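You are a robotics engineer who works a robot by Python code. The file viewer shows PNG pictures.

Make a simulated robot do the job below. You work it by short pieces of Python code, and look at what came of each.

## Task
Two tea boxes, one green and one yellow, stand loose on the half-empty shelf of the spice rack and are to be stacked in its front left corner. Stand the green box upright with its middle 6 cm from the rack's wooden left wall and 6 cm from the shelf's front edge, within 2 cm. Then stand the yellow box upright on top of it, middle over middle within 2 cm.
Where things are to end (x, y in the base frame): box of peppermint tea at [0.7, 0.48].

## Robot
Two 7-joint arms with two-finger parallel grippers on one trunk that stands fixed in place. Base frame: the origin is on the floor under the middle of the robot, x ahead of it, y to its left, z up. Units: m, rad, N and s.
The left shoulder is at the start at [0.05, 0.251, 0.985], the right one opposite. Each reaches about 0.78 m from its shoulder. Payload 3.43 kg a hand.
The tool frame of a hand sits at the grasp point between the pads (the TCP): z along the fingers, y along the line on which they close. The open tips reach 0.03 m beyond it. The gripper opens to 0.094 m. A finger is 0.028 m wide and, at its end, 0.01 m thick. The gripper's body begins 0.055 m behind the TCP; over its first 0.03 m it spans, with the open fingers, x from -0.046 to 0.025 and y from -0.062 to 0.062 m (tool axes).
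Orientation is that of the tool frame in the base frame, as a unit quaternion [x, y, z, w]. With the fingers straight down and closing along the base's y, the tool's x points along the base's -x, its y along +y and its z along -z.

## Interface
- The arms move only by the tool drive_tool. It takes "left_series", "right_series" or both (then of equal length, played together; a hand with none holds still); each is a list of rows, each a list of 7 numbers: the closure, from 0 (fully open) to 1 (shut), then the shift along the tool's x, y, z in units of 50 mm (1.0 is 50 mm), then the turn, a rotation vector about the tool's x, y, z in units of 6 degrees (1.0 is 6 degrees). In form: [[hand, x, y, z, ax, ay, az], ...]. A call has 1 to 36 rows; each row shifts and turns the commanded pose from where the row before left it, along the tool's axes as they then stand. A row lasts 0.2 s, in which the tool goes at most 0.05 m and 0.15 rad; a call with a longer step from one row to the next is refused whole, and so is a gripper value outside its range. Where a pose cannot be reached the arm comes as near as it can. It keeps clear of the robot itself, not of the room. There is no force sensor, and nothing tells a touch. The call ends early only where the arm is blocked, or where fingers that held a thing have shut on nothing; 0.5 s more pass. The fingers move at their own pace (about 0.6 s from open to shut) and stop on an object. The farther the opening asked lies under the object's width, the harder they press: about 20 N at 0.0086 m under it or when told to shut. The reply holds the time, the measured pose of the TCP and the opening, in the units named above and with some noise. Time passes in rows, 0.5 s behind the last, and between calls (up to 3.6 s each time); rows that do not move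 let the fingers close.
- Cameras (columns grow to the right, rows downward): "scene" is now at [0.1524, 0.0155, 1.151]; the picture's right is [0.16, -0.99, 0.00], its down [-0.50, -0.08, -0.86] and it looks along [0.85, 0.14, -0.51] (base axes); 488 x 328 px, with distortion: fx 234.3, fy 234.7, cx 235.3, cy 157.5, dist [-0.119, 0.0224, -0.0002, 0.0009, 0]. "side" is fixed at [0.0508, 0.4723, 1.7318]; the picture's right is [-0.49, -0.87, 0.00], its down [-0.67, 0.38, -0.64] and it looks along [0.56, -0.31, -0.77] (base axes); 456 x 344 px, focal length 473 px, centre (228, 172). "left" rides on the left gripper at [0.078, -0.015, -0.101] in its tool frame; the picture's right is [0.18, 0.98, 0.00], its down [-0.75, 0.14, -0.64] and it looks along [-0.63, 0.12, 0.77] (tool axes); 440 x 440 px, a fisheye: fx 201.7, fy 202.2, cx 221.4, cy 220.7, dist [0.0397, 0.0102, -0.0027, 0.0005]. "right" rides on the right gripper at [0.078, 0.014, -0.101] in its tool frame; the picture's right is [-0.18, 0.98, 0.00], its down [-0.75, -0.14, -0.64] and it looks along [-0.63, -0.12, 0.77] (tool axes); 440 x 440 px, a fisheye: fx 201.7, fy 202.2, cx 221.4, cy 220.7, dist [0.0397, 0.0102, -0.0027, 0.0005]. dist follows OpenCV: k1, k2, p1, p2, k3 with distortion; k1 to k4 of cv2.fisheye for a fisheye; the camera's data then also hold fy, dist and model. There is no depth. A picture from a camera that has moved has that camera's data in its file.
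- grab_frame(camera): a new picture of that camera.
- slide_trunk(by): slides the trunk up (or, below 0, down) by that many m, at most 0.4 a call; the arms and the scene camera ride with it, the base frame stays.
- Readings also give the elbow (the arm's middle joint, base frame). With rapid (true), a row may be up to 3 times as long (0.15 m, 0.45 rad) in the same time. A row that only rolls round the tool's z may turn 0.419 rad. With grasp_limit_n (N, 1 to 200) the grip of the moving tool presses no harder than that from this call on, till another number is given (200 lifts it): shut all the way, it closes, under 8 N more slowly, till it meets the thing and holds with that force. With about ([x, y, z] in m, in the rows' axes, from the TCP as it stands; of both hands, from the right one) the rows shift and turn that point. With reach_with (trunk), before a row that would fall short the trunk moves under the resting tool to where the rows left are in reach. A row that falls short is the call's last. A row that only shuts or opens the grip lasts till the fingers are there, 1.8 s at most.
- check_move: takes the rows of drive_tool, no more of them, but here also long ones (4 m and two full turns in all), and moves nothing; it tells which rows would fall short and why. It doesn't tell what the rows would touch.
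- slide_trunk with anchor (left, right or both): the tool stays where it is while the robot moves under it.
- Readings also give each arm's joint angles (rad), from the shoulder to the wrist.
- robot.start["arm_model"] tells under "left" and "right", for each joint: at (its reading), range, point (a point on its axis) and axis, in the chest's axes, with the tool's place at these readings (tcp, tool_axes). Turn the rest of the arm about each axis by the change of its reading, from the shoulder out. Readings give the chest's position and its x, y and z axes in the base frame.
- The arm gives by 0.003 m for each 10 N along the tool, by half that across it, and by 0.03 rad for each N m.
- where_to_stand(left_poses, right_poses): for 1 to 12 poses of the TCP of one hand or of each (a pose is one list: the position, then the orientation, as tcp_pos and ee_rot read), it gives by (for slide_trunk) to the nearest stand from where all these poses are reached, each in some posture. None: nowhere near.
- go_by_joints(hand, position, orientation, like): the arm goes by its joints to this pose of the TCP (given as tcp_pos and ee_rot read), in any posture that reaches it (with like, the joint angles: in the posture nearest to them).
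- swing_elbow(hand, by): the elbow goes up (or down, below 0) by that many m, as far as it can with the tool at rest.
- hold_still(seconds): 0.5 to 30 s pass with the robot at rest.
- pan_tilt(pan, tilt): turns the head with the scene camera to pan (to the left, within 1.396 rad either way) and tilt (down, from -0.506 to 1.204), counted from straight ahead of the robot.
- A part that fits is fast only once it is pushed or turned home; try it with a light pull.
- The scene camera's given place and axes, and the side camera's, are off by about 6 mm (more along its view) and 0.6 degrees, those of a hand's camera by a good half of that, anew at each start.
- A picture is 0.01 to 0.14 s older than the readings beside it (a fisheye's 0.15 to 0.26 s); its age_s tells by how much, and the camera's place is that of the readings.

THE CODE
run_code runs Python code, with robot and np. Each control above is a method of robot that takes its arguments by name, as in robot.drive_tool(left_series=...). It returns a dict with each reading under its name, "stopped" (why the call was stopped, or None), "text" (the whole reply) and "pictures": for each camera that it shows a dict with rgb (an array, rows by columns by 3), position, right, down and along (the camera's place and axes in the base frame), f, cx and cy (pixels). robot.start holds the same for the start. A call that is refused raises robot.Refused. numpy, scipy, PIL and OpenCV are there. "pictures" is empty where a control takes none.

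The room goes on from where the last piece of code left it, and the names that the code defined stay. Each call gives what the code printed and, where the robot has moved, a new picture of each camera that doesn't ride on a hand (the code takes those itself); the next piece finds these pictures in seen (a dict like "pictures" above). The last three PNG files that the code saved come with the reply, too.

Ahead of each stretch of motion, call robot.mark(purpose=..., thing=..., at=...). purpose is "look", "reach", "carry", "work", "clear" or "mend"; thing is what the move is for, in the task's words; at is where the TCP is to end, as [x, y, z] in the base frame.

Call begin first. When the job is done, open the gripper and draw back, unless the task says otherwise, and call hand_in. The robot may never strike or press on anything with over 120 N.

Request:
begin()

```text
The code runs in /workdir/runs/start0.
t: 0.0
left_tcp_pos: [0.3016, 0.3869, 1.1253]
left_ee_rot: [0.0, 1.0, 0.001, 0.0]
left_width: 0.0941
left_joint angles: [0.082, 2.32, 0.452, 1.602, 2.409, -1.951, 0.351]
left_elbow: [0.0526, 0.4661, 1.1928]
right_tcp_pos: [0.3399, 0.0265, 1.1665]
right_ee_rot: [0.0, 1.0, 0.0, 0.0]
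right_width: 0.0942
right_joint angles: [2.499, -0.099, -1.616, 0.88, -0.717, 2.011, -1.981]
right_elbow: [0.2286, -0.2001, 1.2218]
trunk travel left (down, up): [-0.201, 0.231]
chest position: [0.0008, 0.0, 0.9852]
chest axes: [[1.0, -0.0002, 0.0], [0.0002, 1.0, 0.0], [0.0, 0.0, 1.0]]
head pan, tilt: [0.164, 0.534]
at 0 s; pictures: scene, side
```

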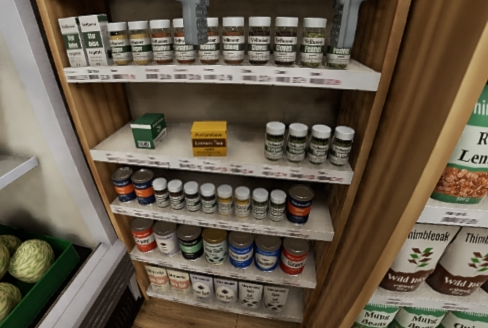

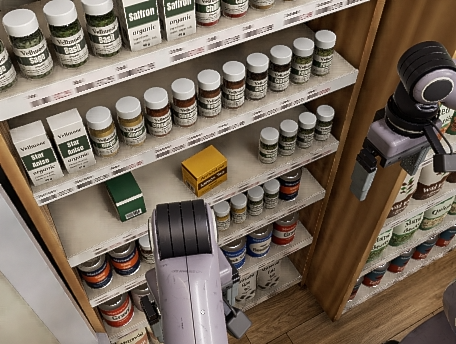

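```python
from PIL import Image
import cv2
print(robot.start.keys())
for k,v in robot.start.items():
    if k not in('pictures','text'): print(k,v)
P0=robot.start['pictures']
for c in P0:
    print(c,{k:v for k,v in P0[c].items() if k!='rgb'})
def sv(p,name,s=3,box=None):
    im=Image.fromarray(np.asarray(p['rgb']).astype(np.uint8))
    if box: im=im.crop(box)
    im=im.resize((int(im.width*s),int(im.height*s)),Image.LANCZOS); im.save(name)
sv(P0['scene'],'scene.png');sv(P0['side'],'side.png')
r=robot.grab_frame(camera='left'); L0=r['pictures']['left']; sv(L0,'left.png',2)
print({k:v for k,v in L0.items() if k!='rgb'})
```

```text
dict_keys(['stopped', 'text', 't', 'left_tcp_pos', 'left_ee_rot', 'left_width', 'left_joint angles', 'left_elbow', 'right_tcp_pos', 'right_ee_rot', 'right_width', 'right_joint angles', 'right_elbow', 'trunk travel left (down, up)', 'chest position', 'chest axes', 'head pan, tilt', 'pictures', 'arm_model'])
stopped None
t 0.0
left_tcp_pos [0.3016, 0.3869, 1.1253]
left_ee_rot [0.0, 1.0, 0.001, 0.0]
left_width 0.0941
left_joint angles [0.082, 2.32, 0.452, 1.602, 2.409, -1.951, 0.351]
left_elbow [0.0526, 0.4661, 1.1928]
right_tcp_pos [0.3399, 0.0265, 1.1665]
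right_ee_rot [0.0, 1.0, 0.0, 0.0]
right_width 0.0942
right_joint angles [2.499, -0.099, -1.616, 0.88, -0.717, 2.011, -1.981]
right_elbow [0.2286, -0.2001, 1.2218]
trunk travel left (down, up) [-0.201, 0.231]
chest position [0.0008, 0.0, 0.9852]
chest axes [[1.0, -0.0002, 0.0], [0.0002, 1.0, 0.0], [0.0, 0.0, 1.0]]
head pan, tilt [0.164, 0.534]
arm_model {'left': {'at': [0.08221, 2.31867, 0.45117, 1.60169, 2.40803, -1.95093, 0.35099], 'range': [[-1.15192, 2.96706], [-0.40143, 2.56563], [-2.56563, 2.56563], [0.03491, 2.51327], [-2.86234, 2.86234], [-2.00713, 2.00713], [-3.00197, 3.00197]], 'point': [[0.05, 0.1867, 0.0], [0.05, 0.2511, 0.0], [0.045, 0.3166, 0.0605], [0.0508, 0.4634, 0.2096], [0.1306, 0.4484, 0.2576], [0.3013, 0.3859, 0.3303], [0.3014, 0.3859, 0.2753]], 'axis': [[0.0, -1.0, 0.0], [0.9966, 0.0, 0.0821], [0.0558, -0.7331, -0.6778], [0.4887, 0.612, -0.6217], [-0.8719, 0.3191, -0.3713], [-0.3437, -0.9391, 0.0001], [-0.0002, 0.0001, 1.0]], 'slides': [False, False, False, False, False, False, False], 'tcp': [0.3014, 0.3859, 0.1403], 'tool_axes': [[-1.0, -0.0002, -0.0002], [-0.0002, 1.0, -0.0001], [0.0002, -0.0001, -1.0]]}, 'right': {'at': [2.49949, -0.10036, -1.61583, 0.87947, -0.71681, 2.00992, -1.98112], 'range': [[-1.15192, 2.96706], [-0.40143, 2.56563], [-2.56563, 2.56563], [0.03491, 2.51327], [-2.86234, 2.86234], [-2.00713, 2.00713], [-3.00197, 3.00197]], 'point': [[0.05, -0.1867, 0.0], [0.05, -0.2511, 0.0], [0.1032, -0.2422, 0.0711], [0.2269, -0.2015, 0.235], [0.2697, -0.1361, 0.2878], [0.3404, 0.0264, 0.3712], [0.3404, 0.0264, 0.3162]], 'axis': [[0.0, -1.0, 0.0], [0.8008, 0.0, -0.5989], [0.5959, 0.1002, 0.7968], [-0.8027, 0.0447, 0.5947], [0.3614, 0.8296, 0.4255], [-0.9168, 0.3993, 0.0002], [0.0, 0.0004, -1.0]], 'slides': [False, False, False, False, False,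 False, False], 'tcp': [0.3404, 0.0264, 0.1812], 'tool_axes': [[-1.0, 0.0004, 0.0], [0.0004, 1.0, 0.0004], [0.0, 0.0004, -1.0]]}}
scene {'position': array([0.1524, 0.0155, 1.151 ]), 'right': array([ 0.1629, -0.9866,  0.    ]), 'down': array([-0.5027, -0.083 , -0.8605]), 'along': array([ 0.849 ,  0.1402, -0.5095]), 'f': 234.3, 'cx': 235.3, 'cy': 157.5, 'fy': 234.7, 'dist': array([-0.119 ,  0.0224, -0.0002,  0.0009,  0.    ]), 'model': 'radial', 'age_s': 0.046}
right {'position': array([0.2635, 0.0407, 1.2678]), 'right': array([1.852e-01, 9.827e-01, 6.000e-04]), 'down': array([ 0.7534, -0.1424,  0.6419]), 'along': array([ 0.6308, -0.1185, -0.7668]), 'f': 201.7, 'cx': 221.4, 'cy': 220.7, 'fy': 202.2, 'dist': array([ 0.0397,  0.0102, -0.0027,  0.0005]), 'model': 'fisheye', 'age_s': 0.219}
left {'position': array([0.2242, 0.3716, 1.2261]), 'right': array([-1.846e-01,  9.828e-01, -9.000e-04]), 'down': array([0.7531, 0.142 , 0.6425]), 'along': array([ 0.6316,  0.1179, -0.7663]), 'f': 201.7, 'cx': 221.4, 'cy': 220.7, 'fy': 202.2, 'dist': array([ 0.0397,  0.0102, -0.0027,  0.0005]), 'model': 'fisheye', 'age_s': 0.193}
side {'position': array([0.0508, 0.4723, 1.7318]), 'right': array([-0.4873, -0.8732,  0.    ]), 'down': array([-0.673 ,  0.3756, -0.6372]), 'along': array([ 0.5564, -0.3105, -0.7707]), 'f': 472.6, 'cx': 228.0, 'cy': 172.0, 'age_s': 0.029}
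{'position': array([0.2242, 0.3716, 1.2261]), 'right': array([-1.846e-01,  9.828e-01, -9.000e-04]), 'down': array([0.7531, 0.142 , 0.6425]), 'along': array([ 0.6316,  0.1179, -0.7663]), 'f': 201.7, 'cx': 221.4, 'cy': 220.7, 'fy': 202.2, 'dist': array([ 0.0397,  0.0102, -0.0027,  0.0005]), 'model': 'fisheye', 'age_s': 0.193}
at 0 s; pictures: scene.png, side.png, left.png
```

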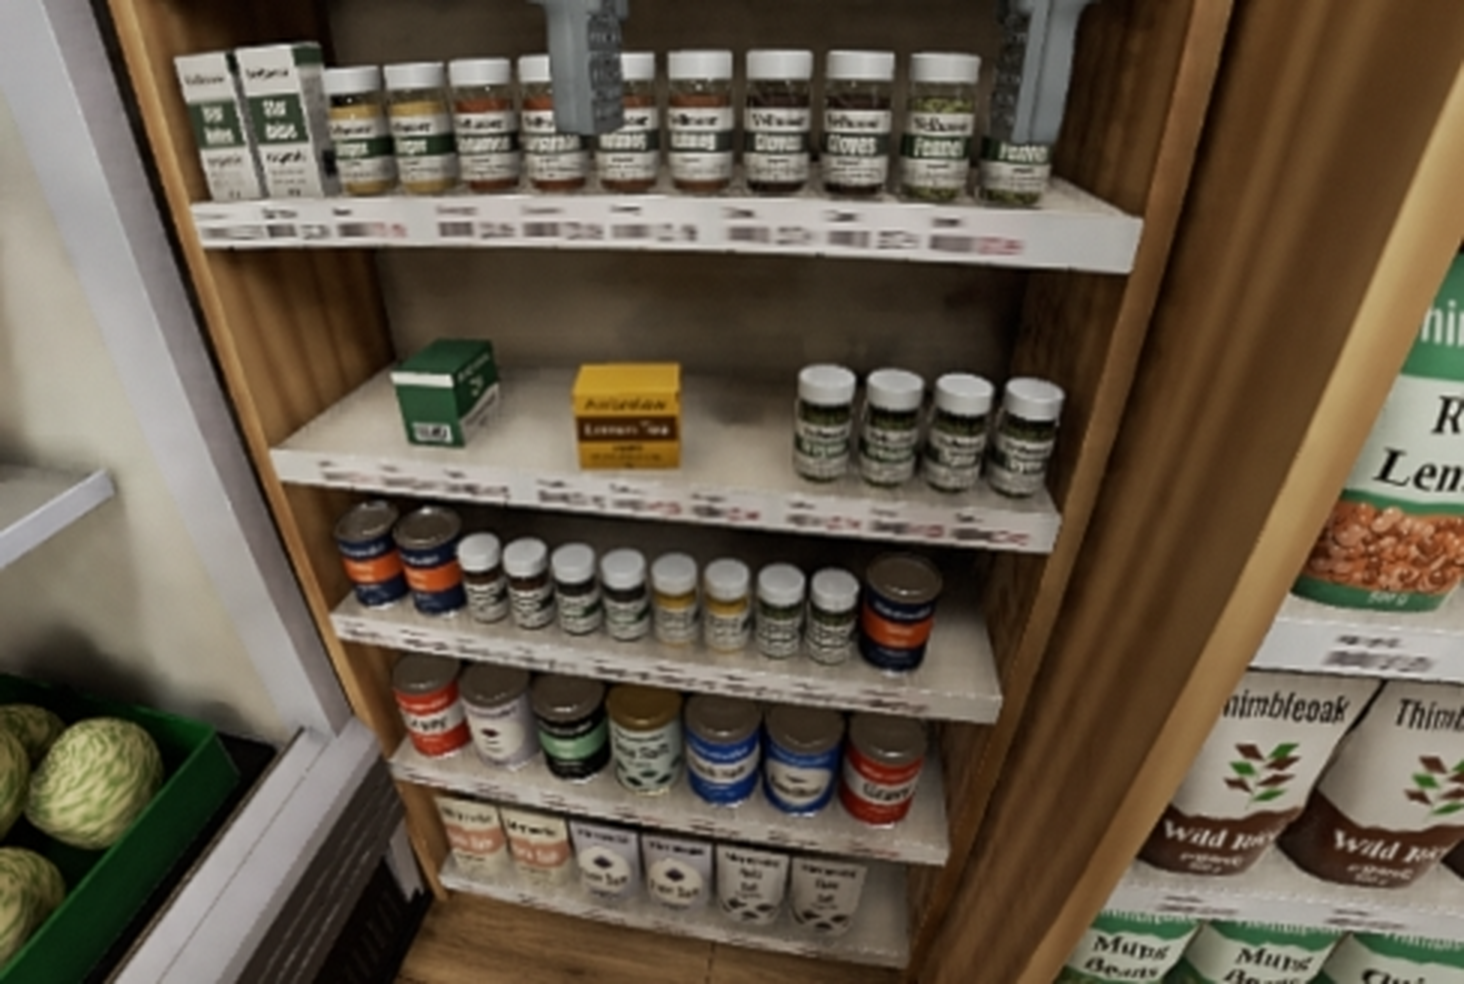

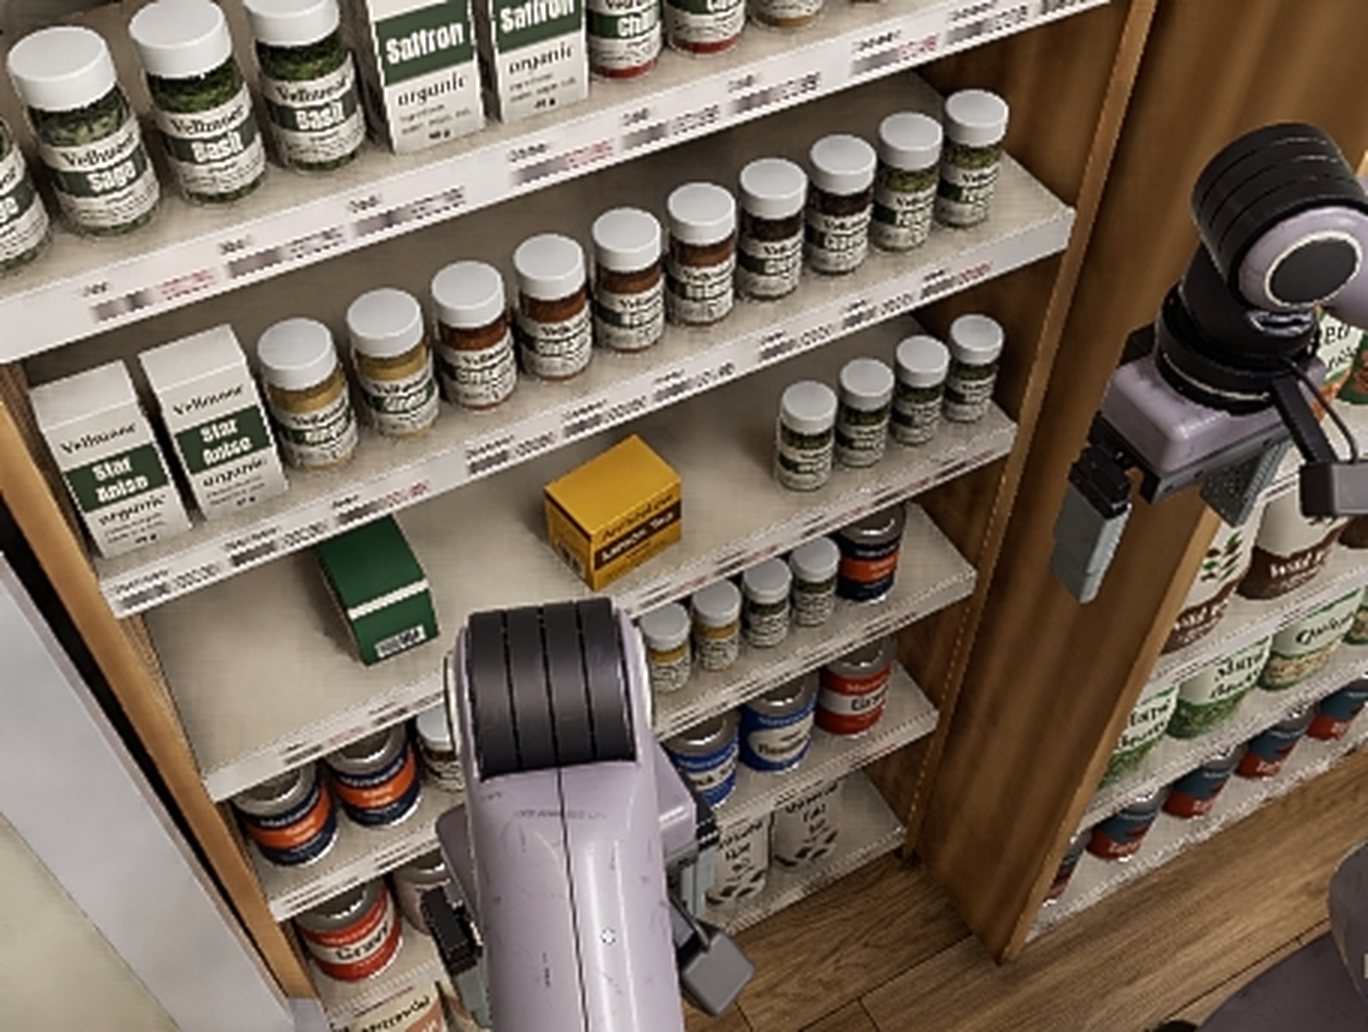

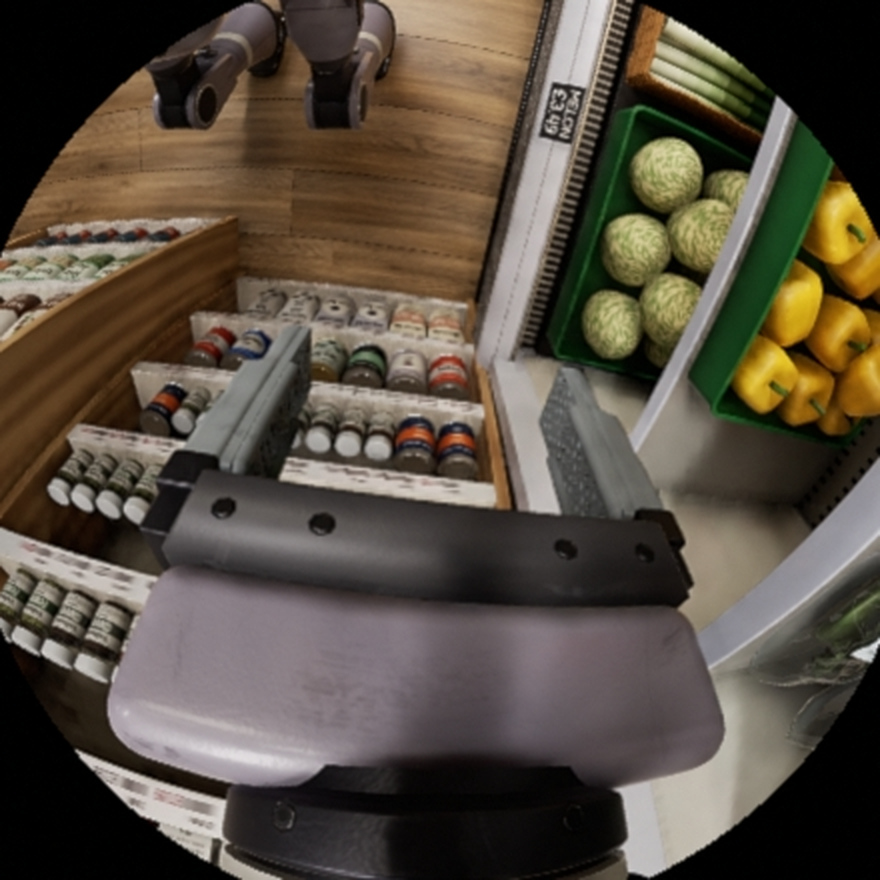

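```python
def ray(p,u,v):
    fx=p['f'];fy=p.get('fy',fx)
    K=np.array([[fx,0,p['cx']],[0,fy,p['cy']],[0,0,1.]])
    pt=np.array([[[u,v]]],float)
    m=p.get('model')
    if m=='fisheye': n=cv2.fisheye.undistortPoints(pt,K,np.array(p['dist'],float))[0,0]
    elif m=='radial': n=cv2.undistortPointsIter(pt,K,np.array(p['dist'],float),None,None,(3,100,1e-9))[0,0]
    else: n=np.array([(u-p['cx'])/fx,(v-p['cy'])/fy])
    d=n[0]*np.array(p['right'])+n[1]*np.array(p['down'])+np.array(p['along'])
    return np.array(p['position']),d/np.linalg.norm(d)
def proj(p,X):
    X=np.atleast_2d(np.array(X,float))-np.array(p['position'])
    c=np.stack([X@np.array(p['right']),X@np.array(p['down']),X@np.array(p['along'])],1)
    fx=p['f'];fy=p.get('fy',fx);m=p.get('model')
    if m=='fisheye':
        r=np.hypot(c[:,0],c[:,1]);th=np.arctan2(r,c[:,2]);k=p['dist']
        td=th*(1+k[0]*th**2+k[1]*th**4+k[2]*th**6+k[3]*th**8)
        x=c[:,0]/np.maximum(r,1e-12)*td;y=c[:,1]/np.maximum(r,1e-12)*td
    else:
        x=c[:,0]/c[:,2];y=c[:,1]/c[:,2]
        if m=='radial':
            k1,k2,p1,p2,k3=p['dist'];r2=x*x+y*y;f=1+k1*r2+k2*r2**2+k3*r2**3
            x,y=x*f+2*p1*x*y+p2*(r2+2*x*x),y*f+p1*(r2+2*y*y)+2*p2*x*y
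    return np.stack([fx*x+p['cx'],fy*y+p['cy']],1)
def tri(*obs):
    A=np.zeros((3,3));b=np.zeros(3);rs=[]
    for p,u,v in obs:
        o,d=ray(p,u,v);M=np.eye(3)-np.outer(d,d);A+=M;b+=M@o;rs.append((o,M))
    X=np.linalg.solve(A,b)
    return X.round(4),[round(float(np.linalg.norm(M@(X-o))),4) for o,M in rs]
def onz(p,u,v,z):
    o,d=ray(p,u,v);return o+d*(z-o[2])/d[2]
from PIL import ImageDraw
def zoom(p,name,box,s,pts=None,lines=None,grid=10):
    im=Image.fromarray(np.asarray(p['rgb']).astype(np.uint8)).crop(box)
    im=im.resize((im.width*s,im.height*s),Image.BICUBIC)
    d=ImageDraw.Draw(im)
    f=lambda u,v:((u-box[0]+.5)*s,(v-box[1]+.5)*s)
    if grid:
        for u in range((box[0]//grid+1)*grid,box[2],grid):
            x,_=f(u,0);d.line([(x,0),(x,8)],fill=(0,255,255));d.text((x+2,8),str(u),fill=(0,255,255))
        for v in range((box[1]//grid+1)*grid,box[3],grid):
            _,y=f(0,v);d.line([(0,y),(8,y)],fill=(0,255,255));d.text((10,y-5),str(v),fill=(0,255,255))
    if pts is not None:
        for u,v in proj(p,pts):
            x,y=f(u,v);d.ellipse([x-2,y-2,x+2,y+2],outline=(255,0,0))
    if lines is not None:
        for a,b in lines:
            q=proj(p,np.linspace(a,b,12));d.line([f(*w) for w in q],fill=(255,0,255))
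    im.save(name)
S=P0['scene'];D=P0['side']
zoom(S,'a.png',(80,95,245,185),8)
zoom(D,'b.png',(90,135,240,235),8)
r=robot.grab_frame(camera='right'); R0=r['pictures']['right']; sv(R0,'right.png',2)
```

```text
at 0 s; pictures: a.png, b.png, right.png
```

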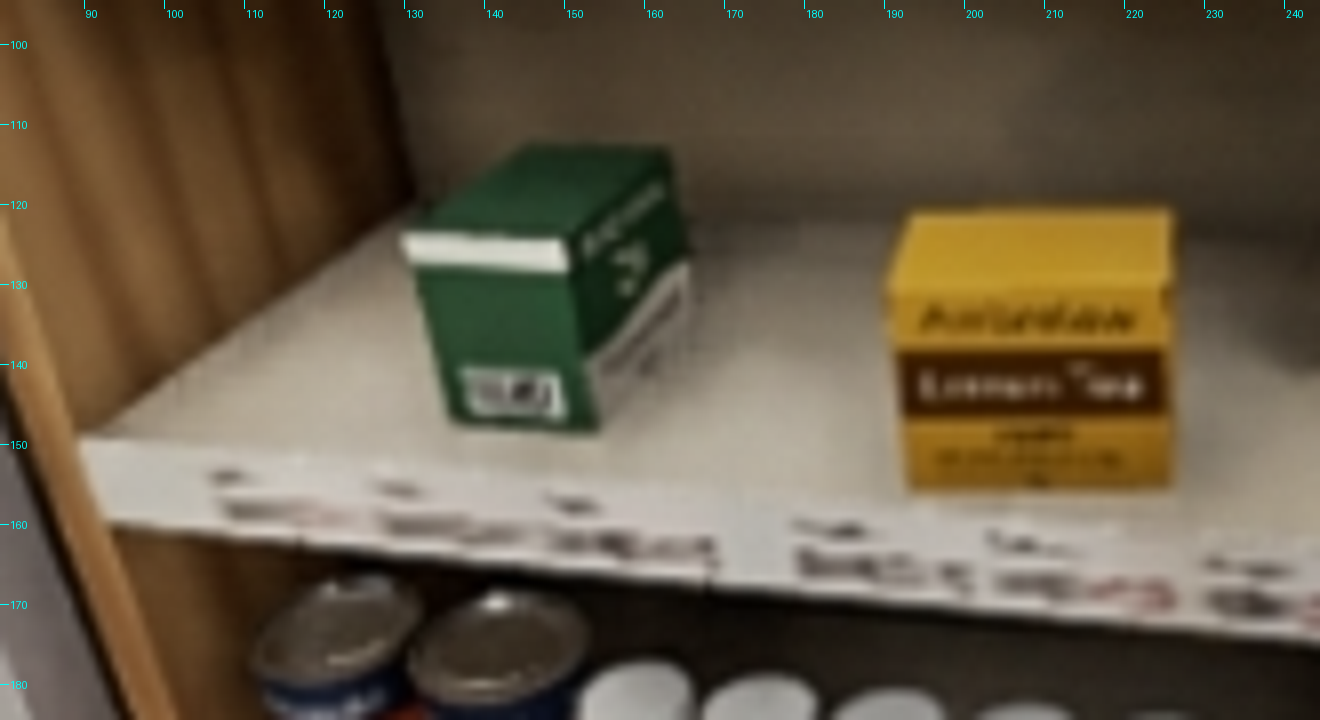

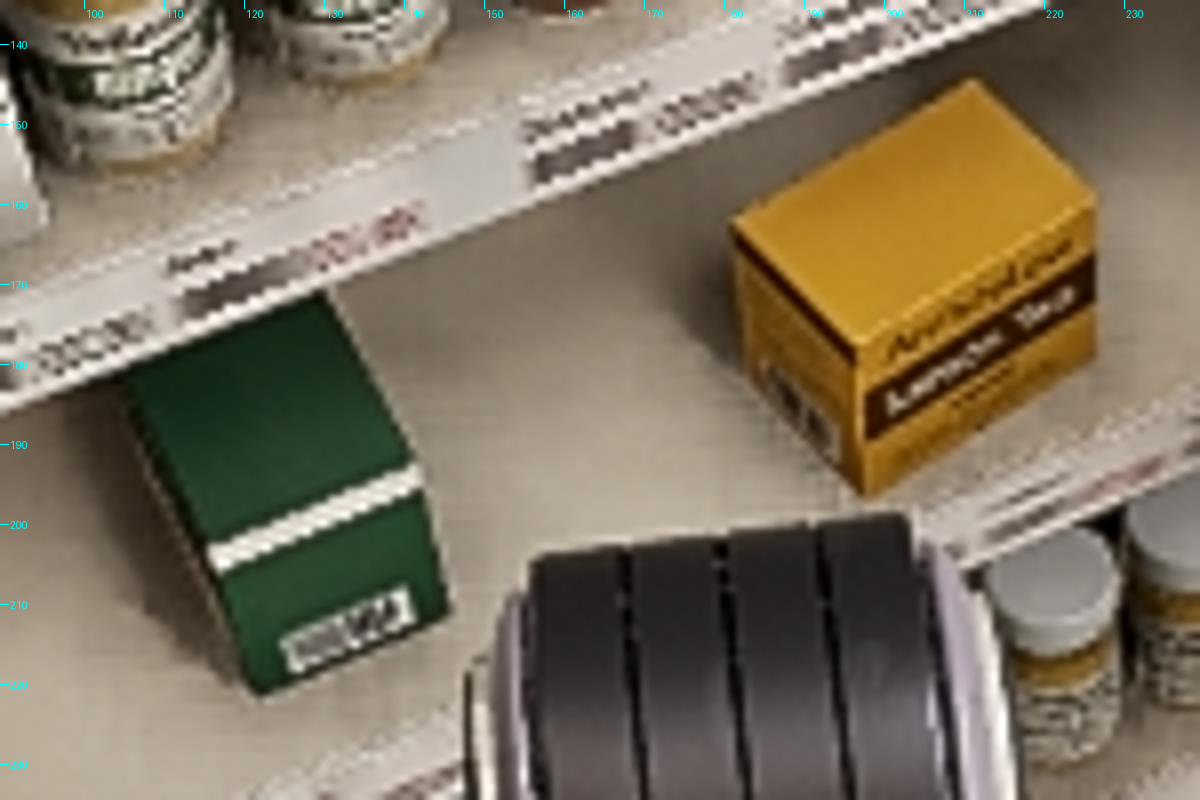

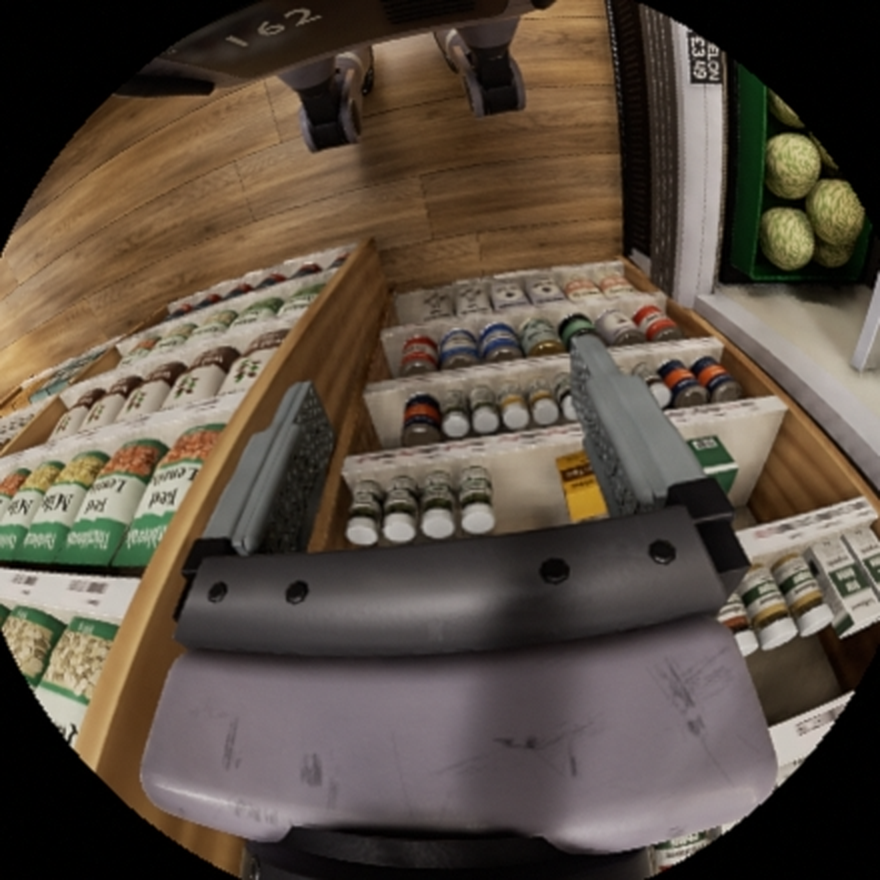

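```python
def A(x,y): return (S,80+x/8-.5,95+y/8-.5)
def B(x,y): return (D,90+x/8-.5,135+y/8-.5)
def A3(x,y): return (S,x/3-.5,y/3-.5)
def B3(x,y): return (D,x/3-.5,y/3-.5)
pairs={
'g top FL':(A(402,234),B(207,546)),'g top FR':(A(566,240),B(418,461)),
'g bot FL':(A(451,425),B(256,697)),'g bot FR':(A(600,434),B(451,614)),
'y top FL':(A(886,287),B(857,345)),'y top FR':(A(1173,283),B(1098,198)),
'y top BL':(A(910,212),B(730,220)),'y top BR':(A(1173,208),B(972,77)),
'y bot FL':(A(908,492),B(866,497)),'y bot FR':(A(1173,490),B(1097,353)),
'sh top L':(A3(271,449),B3(203,775)),'sh bot L':(A3(279,480),B3(215,802)),
'sh top R':(A3(1061,515),B3(1017,424)),'sh bot R':(A3(1052,552),B3(1010,452)),
'up top L':(A3(192,204),B3(101,584)),'up bot L':(A3(204,247),B3(118,617)),
'up top R':(A3(1143,219),B3(1075,210)),'up bot R':(A3(1130,272),B3(1066,249)),
'lo top R':(A3(1001,697),B3(977,571)),
}
for k,(a,b) in pairs.items(): print(k,tri(a,b))
zoom(S,'a.png',(50,55,170,175),8)
zoom(D,'b.png',(10,170,130,290),8)
```

```text
g top FL (array([0.6823, 0.3948, 0.9136]), [0.0018, 0.0018])
g top FR (array([0.683 , 0.3339, 0.9133]), [0.0004, 0.0004])
g bot FL (array([0.684 , 0.3941, 0.8386]), [0.0018, 0.0018])
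g bot FR (array([0.6837, 0.3348, 0.8395]), [0.0011, 0.0011])
y top FL (array([0.66  , 0.2124, 0.9144]), [0.0008, 0.0008])
y top FR (array([0.6771, 0.1258, 0.9131]), [0.0007, 0.0007])
y top BL (array([0.7178, 0.2237, 0.9156]), [0.0006, 0.0006])
y top BR (array([0.7342, 0.1368, 0.9153]), [0.0001, 0.0001])
y bot FL (array([0.6625, 0.2126, 0.8398]), [0.0014, 0.0014])
y bot FR (array([0.678 , 0.1264, 0.8393]), [0.0007, 0.0007])
sh top L (array([0.6516, 0.5285, 0.8403]), [0.0024, 0.0024])
sh bot L (array([0.649 , 0.5294, 0.8062]), [0.0022, 0.0022])
sh top R (array([ 0.6455, -0.1882,  0.8432]), [0.0022, 0.0022])
sh bot R (array([ 0.6471, -0.1906,  0.8051]), [0.0026, 0.0026])
up top L (array([0.6474, 0.5282, 1.0721]), [0.0013, 0.0013])
up bot L (array([0.6486, 0.5291, 1.0367]), [0.0022, 0.0022])
up top R (array([ 0.6421, -0.1866,  1.0744]), [0.0016, 0.0016])
up bot R (array([ 0.64  , -0.1859,  1.0399]), [0.0019, 0.0019])
lo top R (array([ 0.6499, -0.1898,  0.6282]), [0.0013, 0.0013])
at 0 s; pictures: a.png, b.png
```

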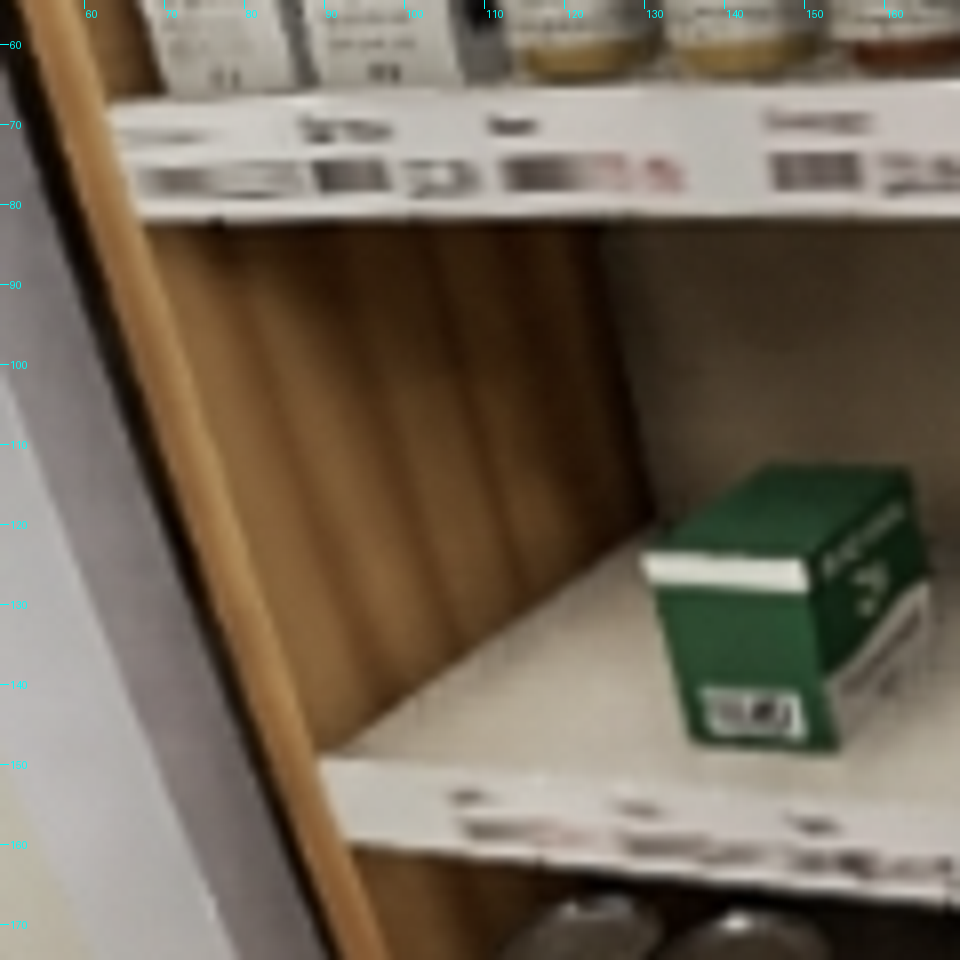

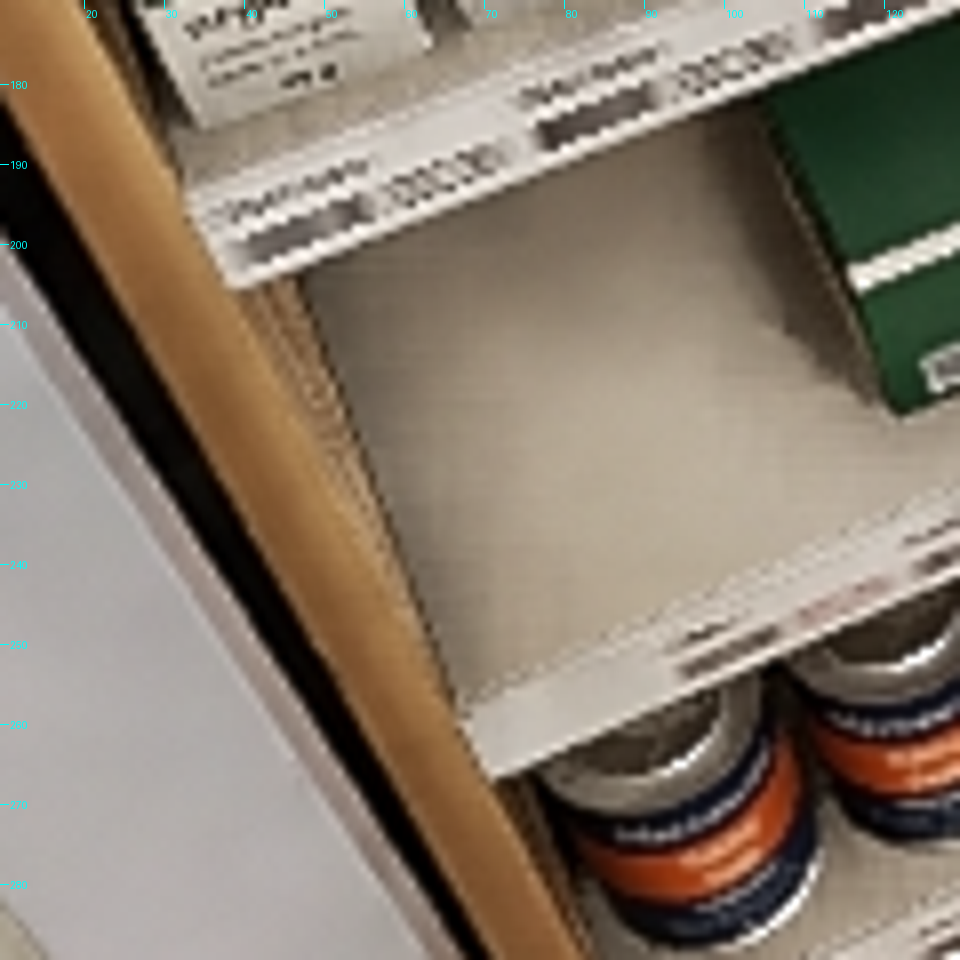

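```python
from scipy.spatial.transform import Rotation as Ro, Slerp
from scipy.optimize import least_squares
AM=robot.start['arm_model']['left'];CH=np.array(robot.start['chest position'])
def fk(q,ch=CH):
    R=np.eye(3);t=np.zeros(3);pts=[]
    for i in range(7):
        a=np.array(AM['axis'][i]);a=a/np.linalg.norm(a);p=np.array(AM['point'][i])
        pts.append(R@p+t+ch)
        Ri=Ro.from_rotvec(a*(q[i]-AM['at'][i])).as_matrix()
        t=t+R@(p-Ri@p);R=R@Ri
    return R@np.array(AM['tcp'])+t+ch,R@np.array(AM['tool_axes']).T,np.array(pts)
def ori(yaw,pitch,up=True):
    y,p=np.radians([yaw,pitch])
    z=np.array([np.cos(y)*np.cos(p),np.sin(y)*np.cos(p),-np.sin(p)])
    yy=np.array([np.sin(y),-np.cos(y),0])*(1 if up else -1)
    return np.stack([np.cross(yy,z),yy,z],1)
lo,hi=np.array(AM['range']).T
def ik(P,R,q0,w=0.01):
    def f(q):
        p,r,_=fk(q);return np.r_[(p-P)*5,Ro.from_matrix(R.T@r).as_rotvec(),w*(q-q0)]
    s=least_squares(f,np.clip(q0,lo+.02,hi-.02),bounds=(lo+.01,hi-.01));return s.x,np.linalg.norm(s.fun[:6])
q0=np.array(robot.start['left_joint angles'])
rng=np.random.default_rng(0)
Ppre=np.array([0.585,0.365,0.92]);Rg=ori(0,15)
sol=[]
for i in range(40):
    q,e=ik(Ppre,Rg,q0 if i==0 else rng.uniform(lo,hi))
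    if e<0.01: sol.append((np.abs(q-q0).max(),q))
for d,q in sorted(sol,key=lambda a:a[0]): print(round(d,2),q.round(2),fk(q)[2][3].round(3))
def rows_for(P0_,R0_,poses,grip):
    rows=[];P=np.array(P0_);R=R0_
    for i,(p,r) in enumerate(poses):
        g=grip[i] if np.ndim(grip) else grip
        rows.append([float(g),*(R.T@(p-P)/0.05),*(Ro.from_matrix(R.T@r).as_rotvec()/np.radians(6))]);P=np.array(p);R=r
    return [[float(x) for x in r] for r in rows]
def seg(Pa,Ra,Pb,Rb,n,ease=False):
    rv=Ro.from_matrix(Ra.T@Rb).as_rotvec();out=[]
    for i in range(1,n+1):
        s=i/n
        if ease: s=s*s*(3-2*s)
        out.append((np.array(Pa)+(np.array(Pb)-Pa)*s,Ra@Ro.from_rotvec(rv*s).as_matrix()))
    return out
Ps=np.array(robot.start['left_tcp_pos']);Rs=Ro.from_quat(robot.start['left_ee_rot']).as_matrix()
rv=Ro.from_matrix(Rs.T@Rg).as_rotvec();print(rv)
for sg in (1,-1):
    v=rv if sg==1 else rv*(1-2*np.pi/np.linalg.norm(rv))
    poses=[(Ps+(Ppre-Ps)*s,Rs@Ro.from_rotvec(v*s).as_matrix()) for s in np.arange(1,23)/22]
    print(sg,robot.check_move(left_series=rows_for(Ps,Rs,poses,0))['text'])
    q=q0.copy()
    for p,r in poses:
        q,e=ik(p,r,q,0.03);print(q.round(2),round(e,3),fk(q)[2][3].round(2),fk(q)[2][5].round(2))
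```

```text
2.23 [ 1.43  1.25 -1.46  1.92  0.35 -0.71 -1.88] [0.163 0.527 0.972]
2.42 [ 0.67 -0.1   0.48  1.92  0.21 -1.31  2.64] [0.25  0.23  0.764]
2.48 [ 0.96  1.18 -0.89  1.92  0.42 -0.77 -2.13] [0.163 0.521 0.923]
2.54 [-0.63  2.36  0.19  1.92 -0.13 -0.61 -0.69] [0.193 0.458 1.146]
2.56 [ 0.58  0.14  0.29  1.92  0.31 -1.24  2.91] [0.227 0.298 0.749]
2.58 [-0.62  2.41  0.15  1.92 -0.17 -0.62 -0.6 ] [0.197 0.448 1.155]
2.6 [-0.61  2.56  0.02  1.92  2.85  0.65  2.81] [0.209 0.415 1.178]
2.6 [-0.61  2.56  0.02  1.92  2.85  0.65  2.81] [0.209 0.415 1.178]
2.63 [ 0.81 -0.31  0.69  1.92  0.1  -1.35  2.38] [0.27  0.174 0.798]
2.64 [ 0.56  0.22  0.23  1.92  0.34 -1.21  2.99] [0.22  0.319 0.749]
2.71 [ 0.89 -0.39  0.8   1.92  0.05 -1.36  2.26] [0.278 0.151 0.82 ]
2.71 [ 0.89 -0.39  0.8   1.92  0.05 -1.36  2.26] [0.278 0.151 0.82 ]
2.83 [ 2.16 -0.39  2.34  1.92 -0.42 -1.1   1.01] [0.292 0.151 1.129]
2.84 [ 2.21 -0.34  2.41  1.92 -0.43 -1.07  0.93] [0.288 0.165 1.143]
2.86 [ 2.31 -0.22  2.56  1.92 -0.45 -1.    0.76] [0.279 0.198 1.17 ]
2.87 [ 0.6   0.93 -0.34  1.92  0.46 -0.91 -2.52] [0.171 0.485 0.844]
2.95 [ 2.31 -0.22  2.56  1.92  2.69  1.   -2.38] [0.279 0.198 1.17 ]
3.05 [ 2.16 -0.39  2.34  1.92  2.72  1.1  -2.13] [0.292 0.151 1.129]
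3.05 [ 2.16 -0.39  2.34  1.92  2.72  1.1  -2.13] [0.292 0.151 1.129]
5.1 [ 0.7   1.05 -0.53  1.92 -2.69  0.85  0.79] [0.166 0.504 0.876]
5.1 [ 0.52  0.7  -0.12  1.92 -2.69  1.02  0.36] [0.183 0.44  0.796]
5.16 [ 1.15  1.22 -1.12  1.92 -2.75  0.74  1.12] [0.162 0.525 0.944]
5.17 [ 0.53  0.35  0.14  1.92 -2.76  1.16 -0.01] [0.209 0.356 0.755]
5.19 [ 1.42  1.25 -1.45  1.92 -2.78  0.71  1.25] [0.163 0.527 0.971]
5.25 [ 0.58  0.12  0.3   1.92 -2.84  1.25 -0.25] [0.229 0.293 0.749]
5.26 [ 0.6   0.08  0.33  1.92 -2.85  1.26 -0.3 ] [0.233 0.281 0.751]
[-1.91173865 -0.00249143  2.49142632]
1 every row is in reach
[ 0.04  2.34  0.48  1.63  2.34 -1.92  0.25] 0.0 [0.06 0.46 1.2 ] [0.31 0.37 1.31]
[-0.01  2.36  0.5   1.66  2.26 -1.89  0.15] 0.0 [0.07 0.45 1.2 ] [0.32 0.35 1.29]
[-0.04  2.38  0.52  1.7   2.19 -1.85  0.06] 0.0 [0.08 0.45 1.21] [0.33 0.34 1.28]
[-0.08  2.39  0.53  1.74  2.12 -1.81 -0.02] 0.0 [0.09 0.45 1.21] [0.34 0.32 1.27]
[-0.11  2.41  0.54  1.78  2.04 -1.76 -0.09] 0.0 [0.09 0.44 1.21] [0.34 0.31 1.25]
[-0.14  2.42  0.55  1.83  1.96 -1.71 -0.16] 0.0 [0.1  0.44 1.21] [0.35 0.29 1.23]
[-0.17  2.43  0.55  1.87  1.87 -1.66 -0.22] 0.0 [0.11 0.44 1.21] [0.35 0.28 1.22]
[-0.19  2.44  0.55  1.92  1.78 -1.6  -0.28] 0.0 [0.11 0.44 1.21] [0.35 0.27 1.2 ]
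[-0.22  2.45  0.54  1.96  1.69 -1.54 -0.33] 0.0 [0.12 0.43 1.21] [0.35 0.27 1.18]
[-0.24  2.45  0.53  2.01  1.59 -1.48 -0.38] 0.0 [0.12 0.43 1.21] [0.35 0.26 1.16]
[-0.27  2.45  0.51  2.05  1.48 -1.42 -0.43] 0.0 [0.13 0.43 1.21] [0.35 0.26 1.14]
[-0.29  2.45  0.49  2.08  1.36 -1.36 -0.47] 0.0 [0.14 0.43 1.21] [0.35 0.26 1.12]
[-0.32  2.45  0.46  2.11  1.23 -1.3  -0.51] 0.0 [0.14 0.43 1.2 ] [0.35 0.26 1.1 ]
[-0.34  2.45  0.42  2.13  1.1  -1.24 -0.54] 0.0 [0.15 0.44 1.2 ] [0.35 0.27 1.08]
[-0.37  2.44  0.39  2.15  0.96 -1.18 -0.58] 0.0 [0.15 0.44 1.19] [0.35 0.27 1.07]
[-0.4   2.42  0.35  2.15  0.82 -1.11 -0.62] 0.0 [0.16 0.44 1.19] [0.36 0.28 1.05]
[-0.44  2.41  0.31  2.14  0.67 -1.05 -0.66] 0.0 [0.16 0.45 1.18] [0.36 0.29 1.03]
[-0.47  2.39  0.28  2.12  0.52 -0.97 -0.69] 0.0 [0.17 0.45 1.17] [0.36 0.31 1.02]
[-0.51  2.37  0.26  2.09  0.37 -0.89 -0.73] 0.0 [0.17 0.46 1.16] [0.37 0.32 1.  ]
[-0.55  2.34  0.24  2.05  0.23 -0.81 -0.77] 0.0 [0.18 0.46 1.15] [0.38 0.33 0.99]
[-0.6   2.32  0.24  1.99  0.08 -0.71 -0.8 ] 0.0 [0.18 0.47 1.14] [0.39 0.35 0.98]
[-0.66  2.29  0.26  1.92 -0.07 -0.61 -0.82] 0.0 [0.19 0.47 1.13] [0.4  0.37 0.97]
-1 every row is in reach
[ 0.06  2.3   0.42  1.58  2.45 -1.9   0.44] 0.0 [0.06 0.47 1.19] [0.31 0.4  1.31]
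[ 0.04  2.28  0.39  1.56  2.49 -1.84  0.54] 0.0 [0.06 0.47 1.19] [0.32 0.42 1.29]
[ 0.02  2.26  0.37  1.55  2.53 -1.78  0.63] 0.0 [0.07 0.48 1.18] [0.33 0.43 1.28]
[ 0.01  2.23  0.34  1.55  2.57 -1.71  0.72] 0.0 [0.07 0.48 1.17] [0.34 0.45 1.27]
[-0.    2.2   0.31  1.55  2.6  -1.63  0.81] 0.0 [0.07 0.49 1.17] [0.34 0.46 1.25]
[-0.    2.17  0.28  1.56  2.63 -1.55  0.9 ] 0.0 [0.07 0.49 1.16] [0.35 0.47 1.24]
[-0.    2.13  0.25  1.58  2.65 -1.46  0.98] 0.0 [0.07 0.5  1.15] [0.35 0.48 1.22]
[ 0.    2.1   0.22  1.6   2.66 -1.36  1.07] 0.0 [0.07 0.51 1.14] [0.35 0.48 1.2 ]
[ 0.01  2.07  0.18  1.63  2.67 -1.25  1.16] 0.0 [0.07 0.51 1.13] [0.35 0.49 1.18]
[ 0.03  2.04  0.14  1.67  2.68 -1.14  1.24] 0.0 [0.07 0.52 1.12] [0.35 0.49 1.16]
[ 0.04  2.01  0.1   1.7   2.69 -1.01  1.33] 0.0 [0.07 0.52 1.11] [0.35 0.49 1.14]
[ 0.05  1.99  0.05  1.74  2.7  -0.88  1.41] 0.0 [0.07 0.52 1.11] [0.35 0.49 1.12]
[ 0.04  1.98  0.01  1.78  2.71 -0.74  1.49] 0.0 [0.07 0.52 1.1 ] [0.35 0.48 1.1 ]
[ 0.03  1.98 -0.02  1.82  2.73 -0.59  1.56] 0.0 [0.07 0.52 1.1 ] [0.35 0.48 1.09]
[-0.01  1.98 -0.03  1.86  2.76 -0.44  1.63] 0.0 [0.07 0.52 1.1 ] [0.35 0.47 1.07]
[-0.08  1.99 -0.02  1.89  2.8  -0.28  1.69] 0.0 [0.08 0.52 1.11] [0.36 0.46 1.05]
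[-0.16  2.01  0.01  1.92  2.85 -0.12  1.75] 0.0 [0.09 0.52 1.11] [0.36 0.45 1.03]
[-0.26  2.03  0.07  1.94  2.85  0.04  1.87] 0.0 [0.1  0.52 1.11] [0.36 0.43 1.02]
[-0.37  2.08  0.12  1.95  2.85  0.2   2.01] 0.0 [0.12 0.51 1.11] [0.37 0.42 1.  ]
[-0.47  2.16  0.15  1.95  2.85  0.35  2.19] 0.001 [0.14 0.5  1.13] [0.38 0.4  0.99]
[-0.54  2.31  0.12  1.94  2.85  0.51  2.44] 0.001 [0.17 0.47 1.15] [0.39 0.38 0.98]
[-0.61  2.56  0.02  1.92  2.85  0.65  2.81] 0.008 [0.21 0.42 1.18] [0.4  0.37 0.97]
at 0 s; pictures: scene, side
```

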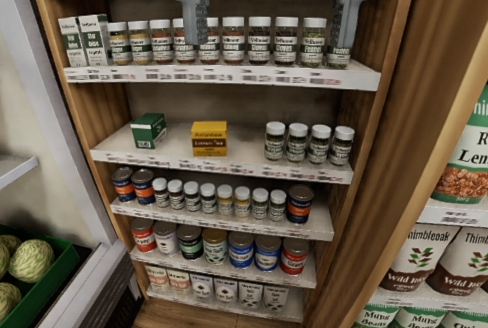

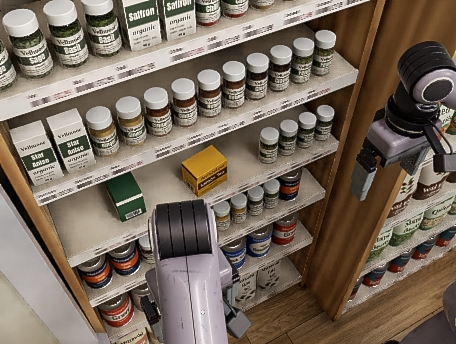

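```python
def L2(x,y,p=None): return (p or L0,x/2-.5,y/2-.5)
print('cooler shelf',tri(A3(107,472),L2(640,452),L2(858,368,R0)))
print('cooler base corner',tri(A3(356,716),L2(490,365),L2(700,303,R0)))
for x in (0.58,0.62,0.65):
  for o in (A3(100,0),A3(230,400),A3(356,716),B3(0,545),B3(290,1000)):
    o_,d=ray(*o);print(x,(o_+d*(x-o_[0])/d[0]).round(3))
print('green back',onz(*A(525,146),0.9135),onz(*A(668,148),0.9135))
print('wall back',onz(S,131.5,119.5,0.84),onz(S,110,135,0.84),onz(D,47,204,0.84),onz(D,60,240,0.84))
print('left cam shelf corner',tri(L2(493,485),A3(279,480),B3(215,802),L2(781,397,R0)))
print(tri(L2(493,485),L2(781,397,R0)))
zoom(R0,'a.png',(270,180,400,280),8)
zoom(L0,'b.png',(180,170,290,270),8)
```

```text
cooler shelf (array([0.589 , 0.7292, 0.8053]), [0.028, 0.0466, 0.0187])
cooler base corner (array([0.6168, 0.5401, 0.4865]), [0.0172, 0.007, 0.0136])
0.58 [0.58  0.489 1.214]
0.58 [0.58  0.483 0.926]
0.58 [0.58  0.476 0.55 ]
0.58 [0.58  0.553 1.2  ]
0.58 [0.58  0.542 0.604]
0.62 [0.62  0.533 1.22 ]
0.62 [0.62  0.527 0.905]
0.62 [0.62  0.519 0.493]
0.62 [0.62  0.559 1.16 ]
0.62 [0.62  0.547 0.519]
0.65 [0.65  0.566 1.225]
0.65 [0.65 0.56 0.89]
0.65 [0.65  0.551 0.451]
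0.65 [0.65  0.564 1.129]
0.65 [0.65  0.551 0.455]
green back [0.76616405 0.39447214 0.9135    ] [0.77071805 0.33737428 0.9135    ]
wall back [0.88127856 0.52808502 0.84      ] [0.74553486 0.52638058 0.84      ] [0.81506759 0.52638466 0.84      ] [0.70517601 0.52808881 0.84      ]
left cam shelf corner (array([0.641 , 0.5275, 0.8129]), [0.0076, 0.0049, 0.0051, 0.0089])
(array([0.6252, 0.5186, 0.828 ]), [0.0059, 0.0059])
at 0 s; pictures: a.png, b.png
```

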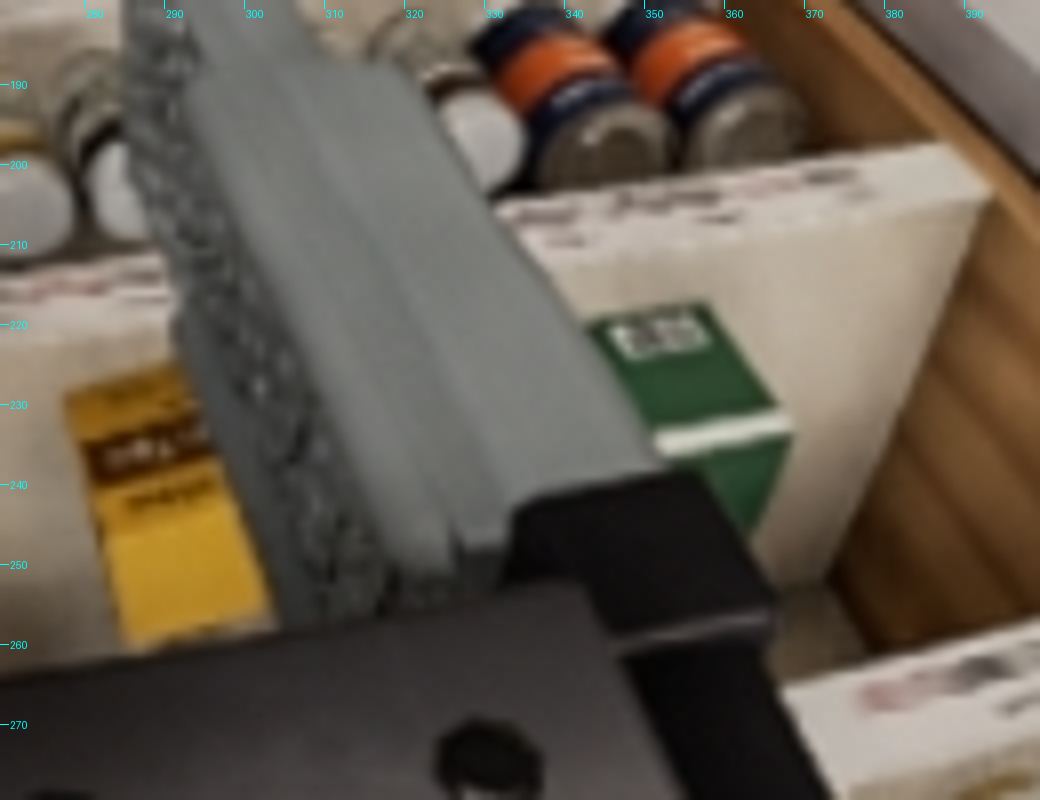

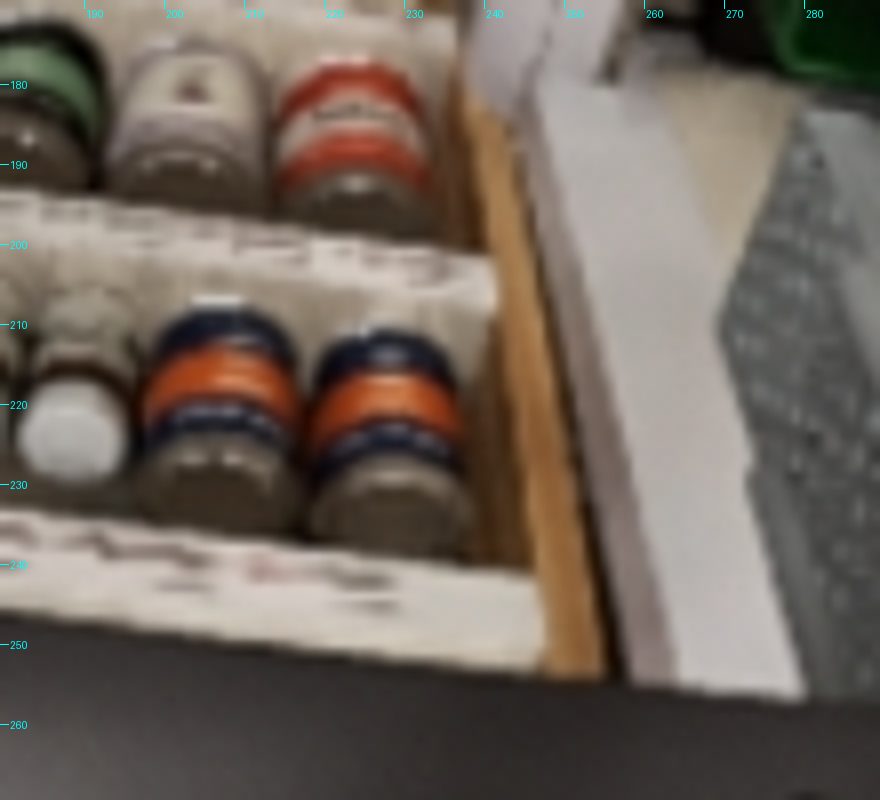

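```python
def prof(n,k=3):
    w=np.array([min(1,(i+1)/(k+1),(n-i)/(k+1)) for i in range(n)]);return np.cumsum(w)/w.sum()
def show(r):
    print({k:r[k] for k in r if k.startswith('left') or k in('stopped','t','chest position')})
poses=[(Ps+(Ppre-Ps)*s,Rs@Ro.from_rotvec(rv*s).as_matrix()) for s in prof(25)]
rows=rows_for(Ps,Rs,poses,0)
print(robot.check_move(left_series=rows)['text'])
robot.mark(purpose='reach',thing='green tea box',at=[0.712,0.365,0.885])
r=robot.drive_tool(left_series=rows);show(r);print(r['pictures'].keys())
Pc,Rc=poses[-1]
r=robot.grab_frame(camera='left');L1=r['pictures']['left'];sv(L1,'left.png',2.5)
```

```text
every row is in reach
{'stopped': None, 't': 5.5, 'left_tcp_pos': [0.5849, 0.3633, 0.9204], 'left_ee_rot': [0.794, 0.0, 0.607, 0.0], 'left_width': 0.0941, 'left_joint angles': [-0.684, 2.244, 0.321, 1.916, -0.024, -0.6, -0.918], 'left_elbow': [0.186, 0.4792, 1.1225], "left joints allow a turn about the tool's z of": [2.618, -4.538], 'chest position': [0.0008, -0.0001, 0.9852]}
dict_keys([])
at 6 s; pictures: scene, side, left.png
```

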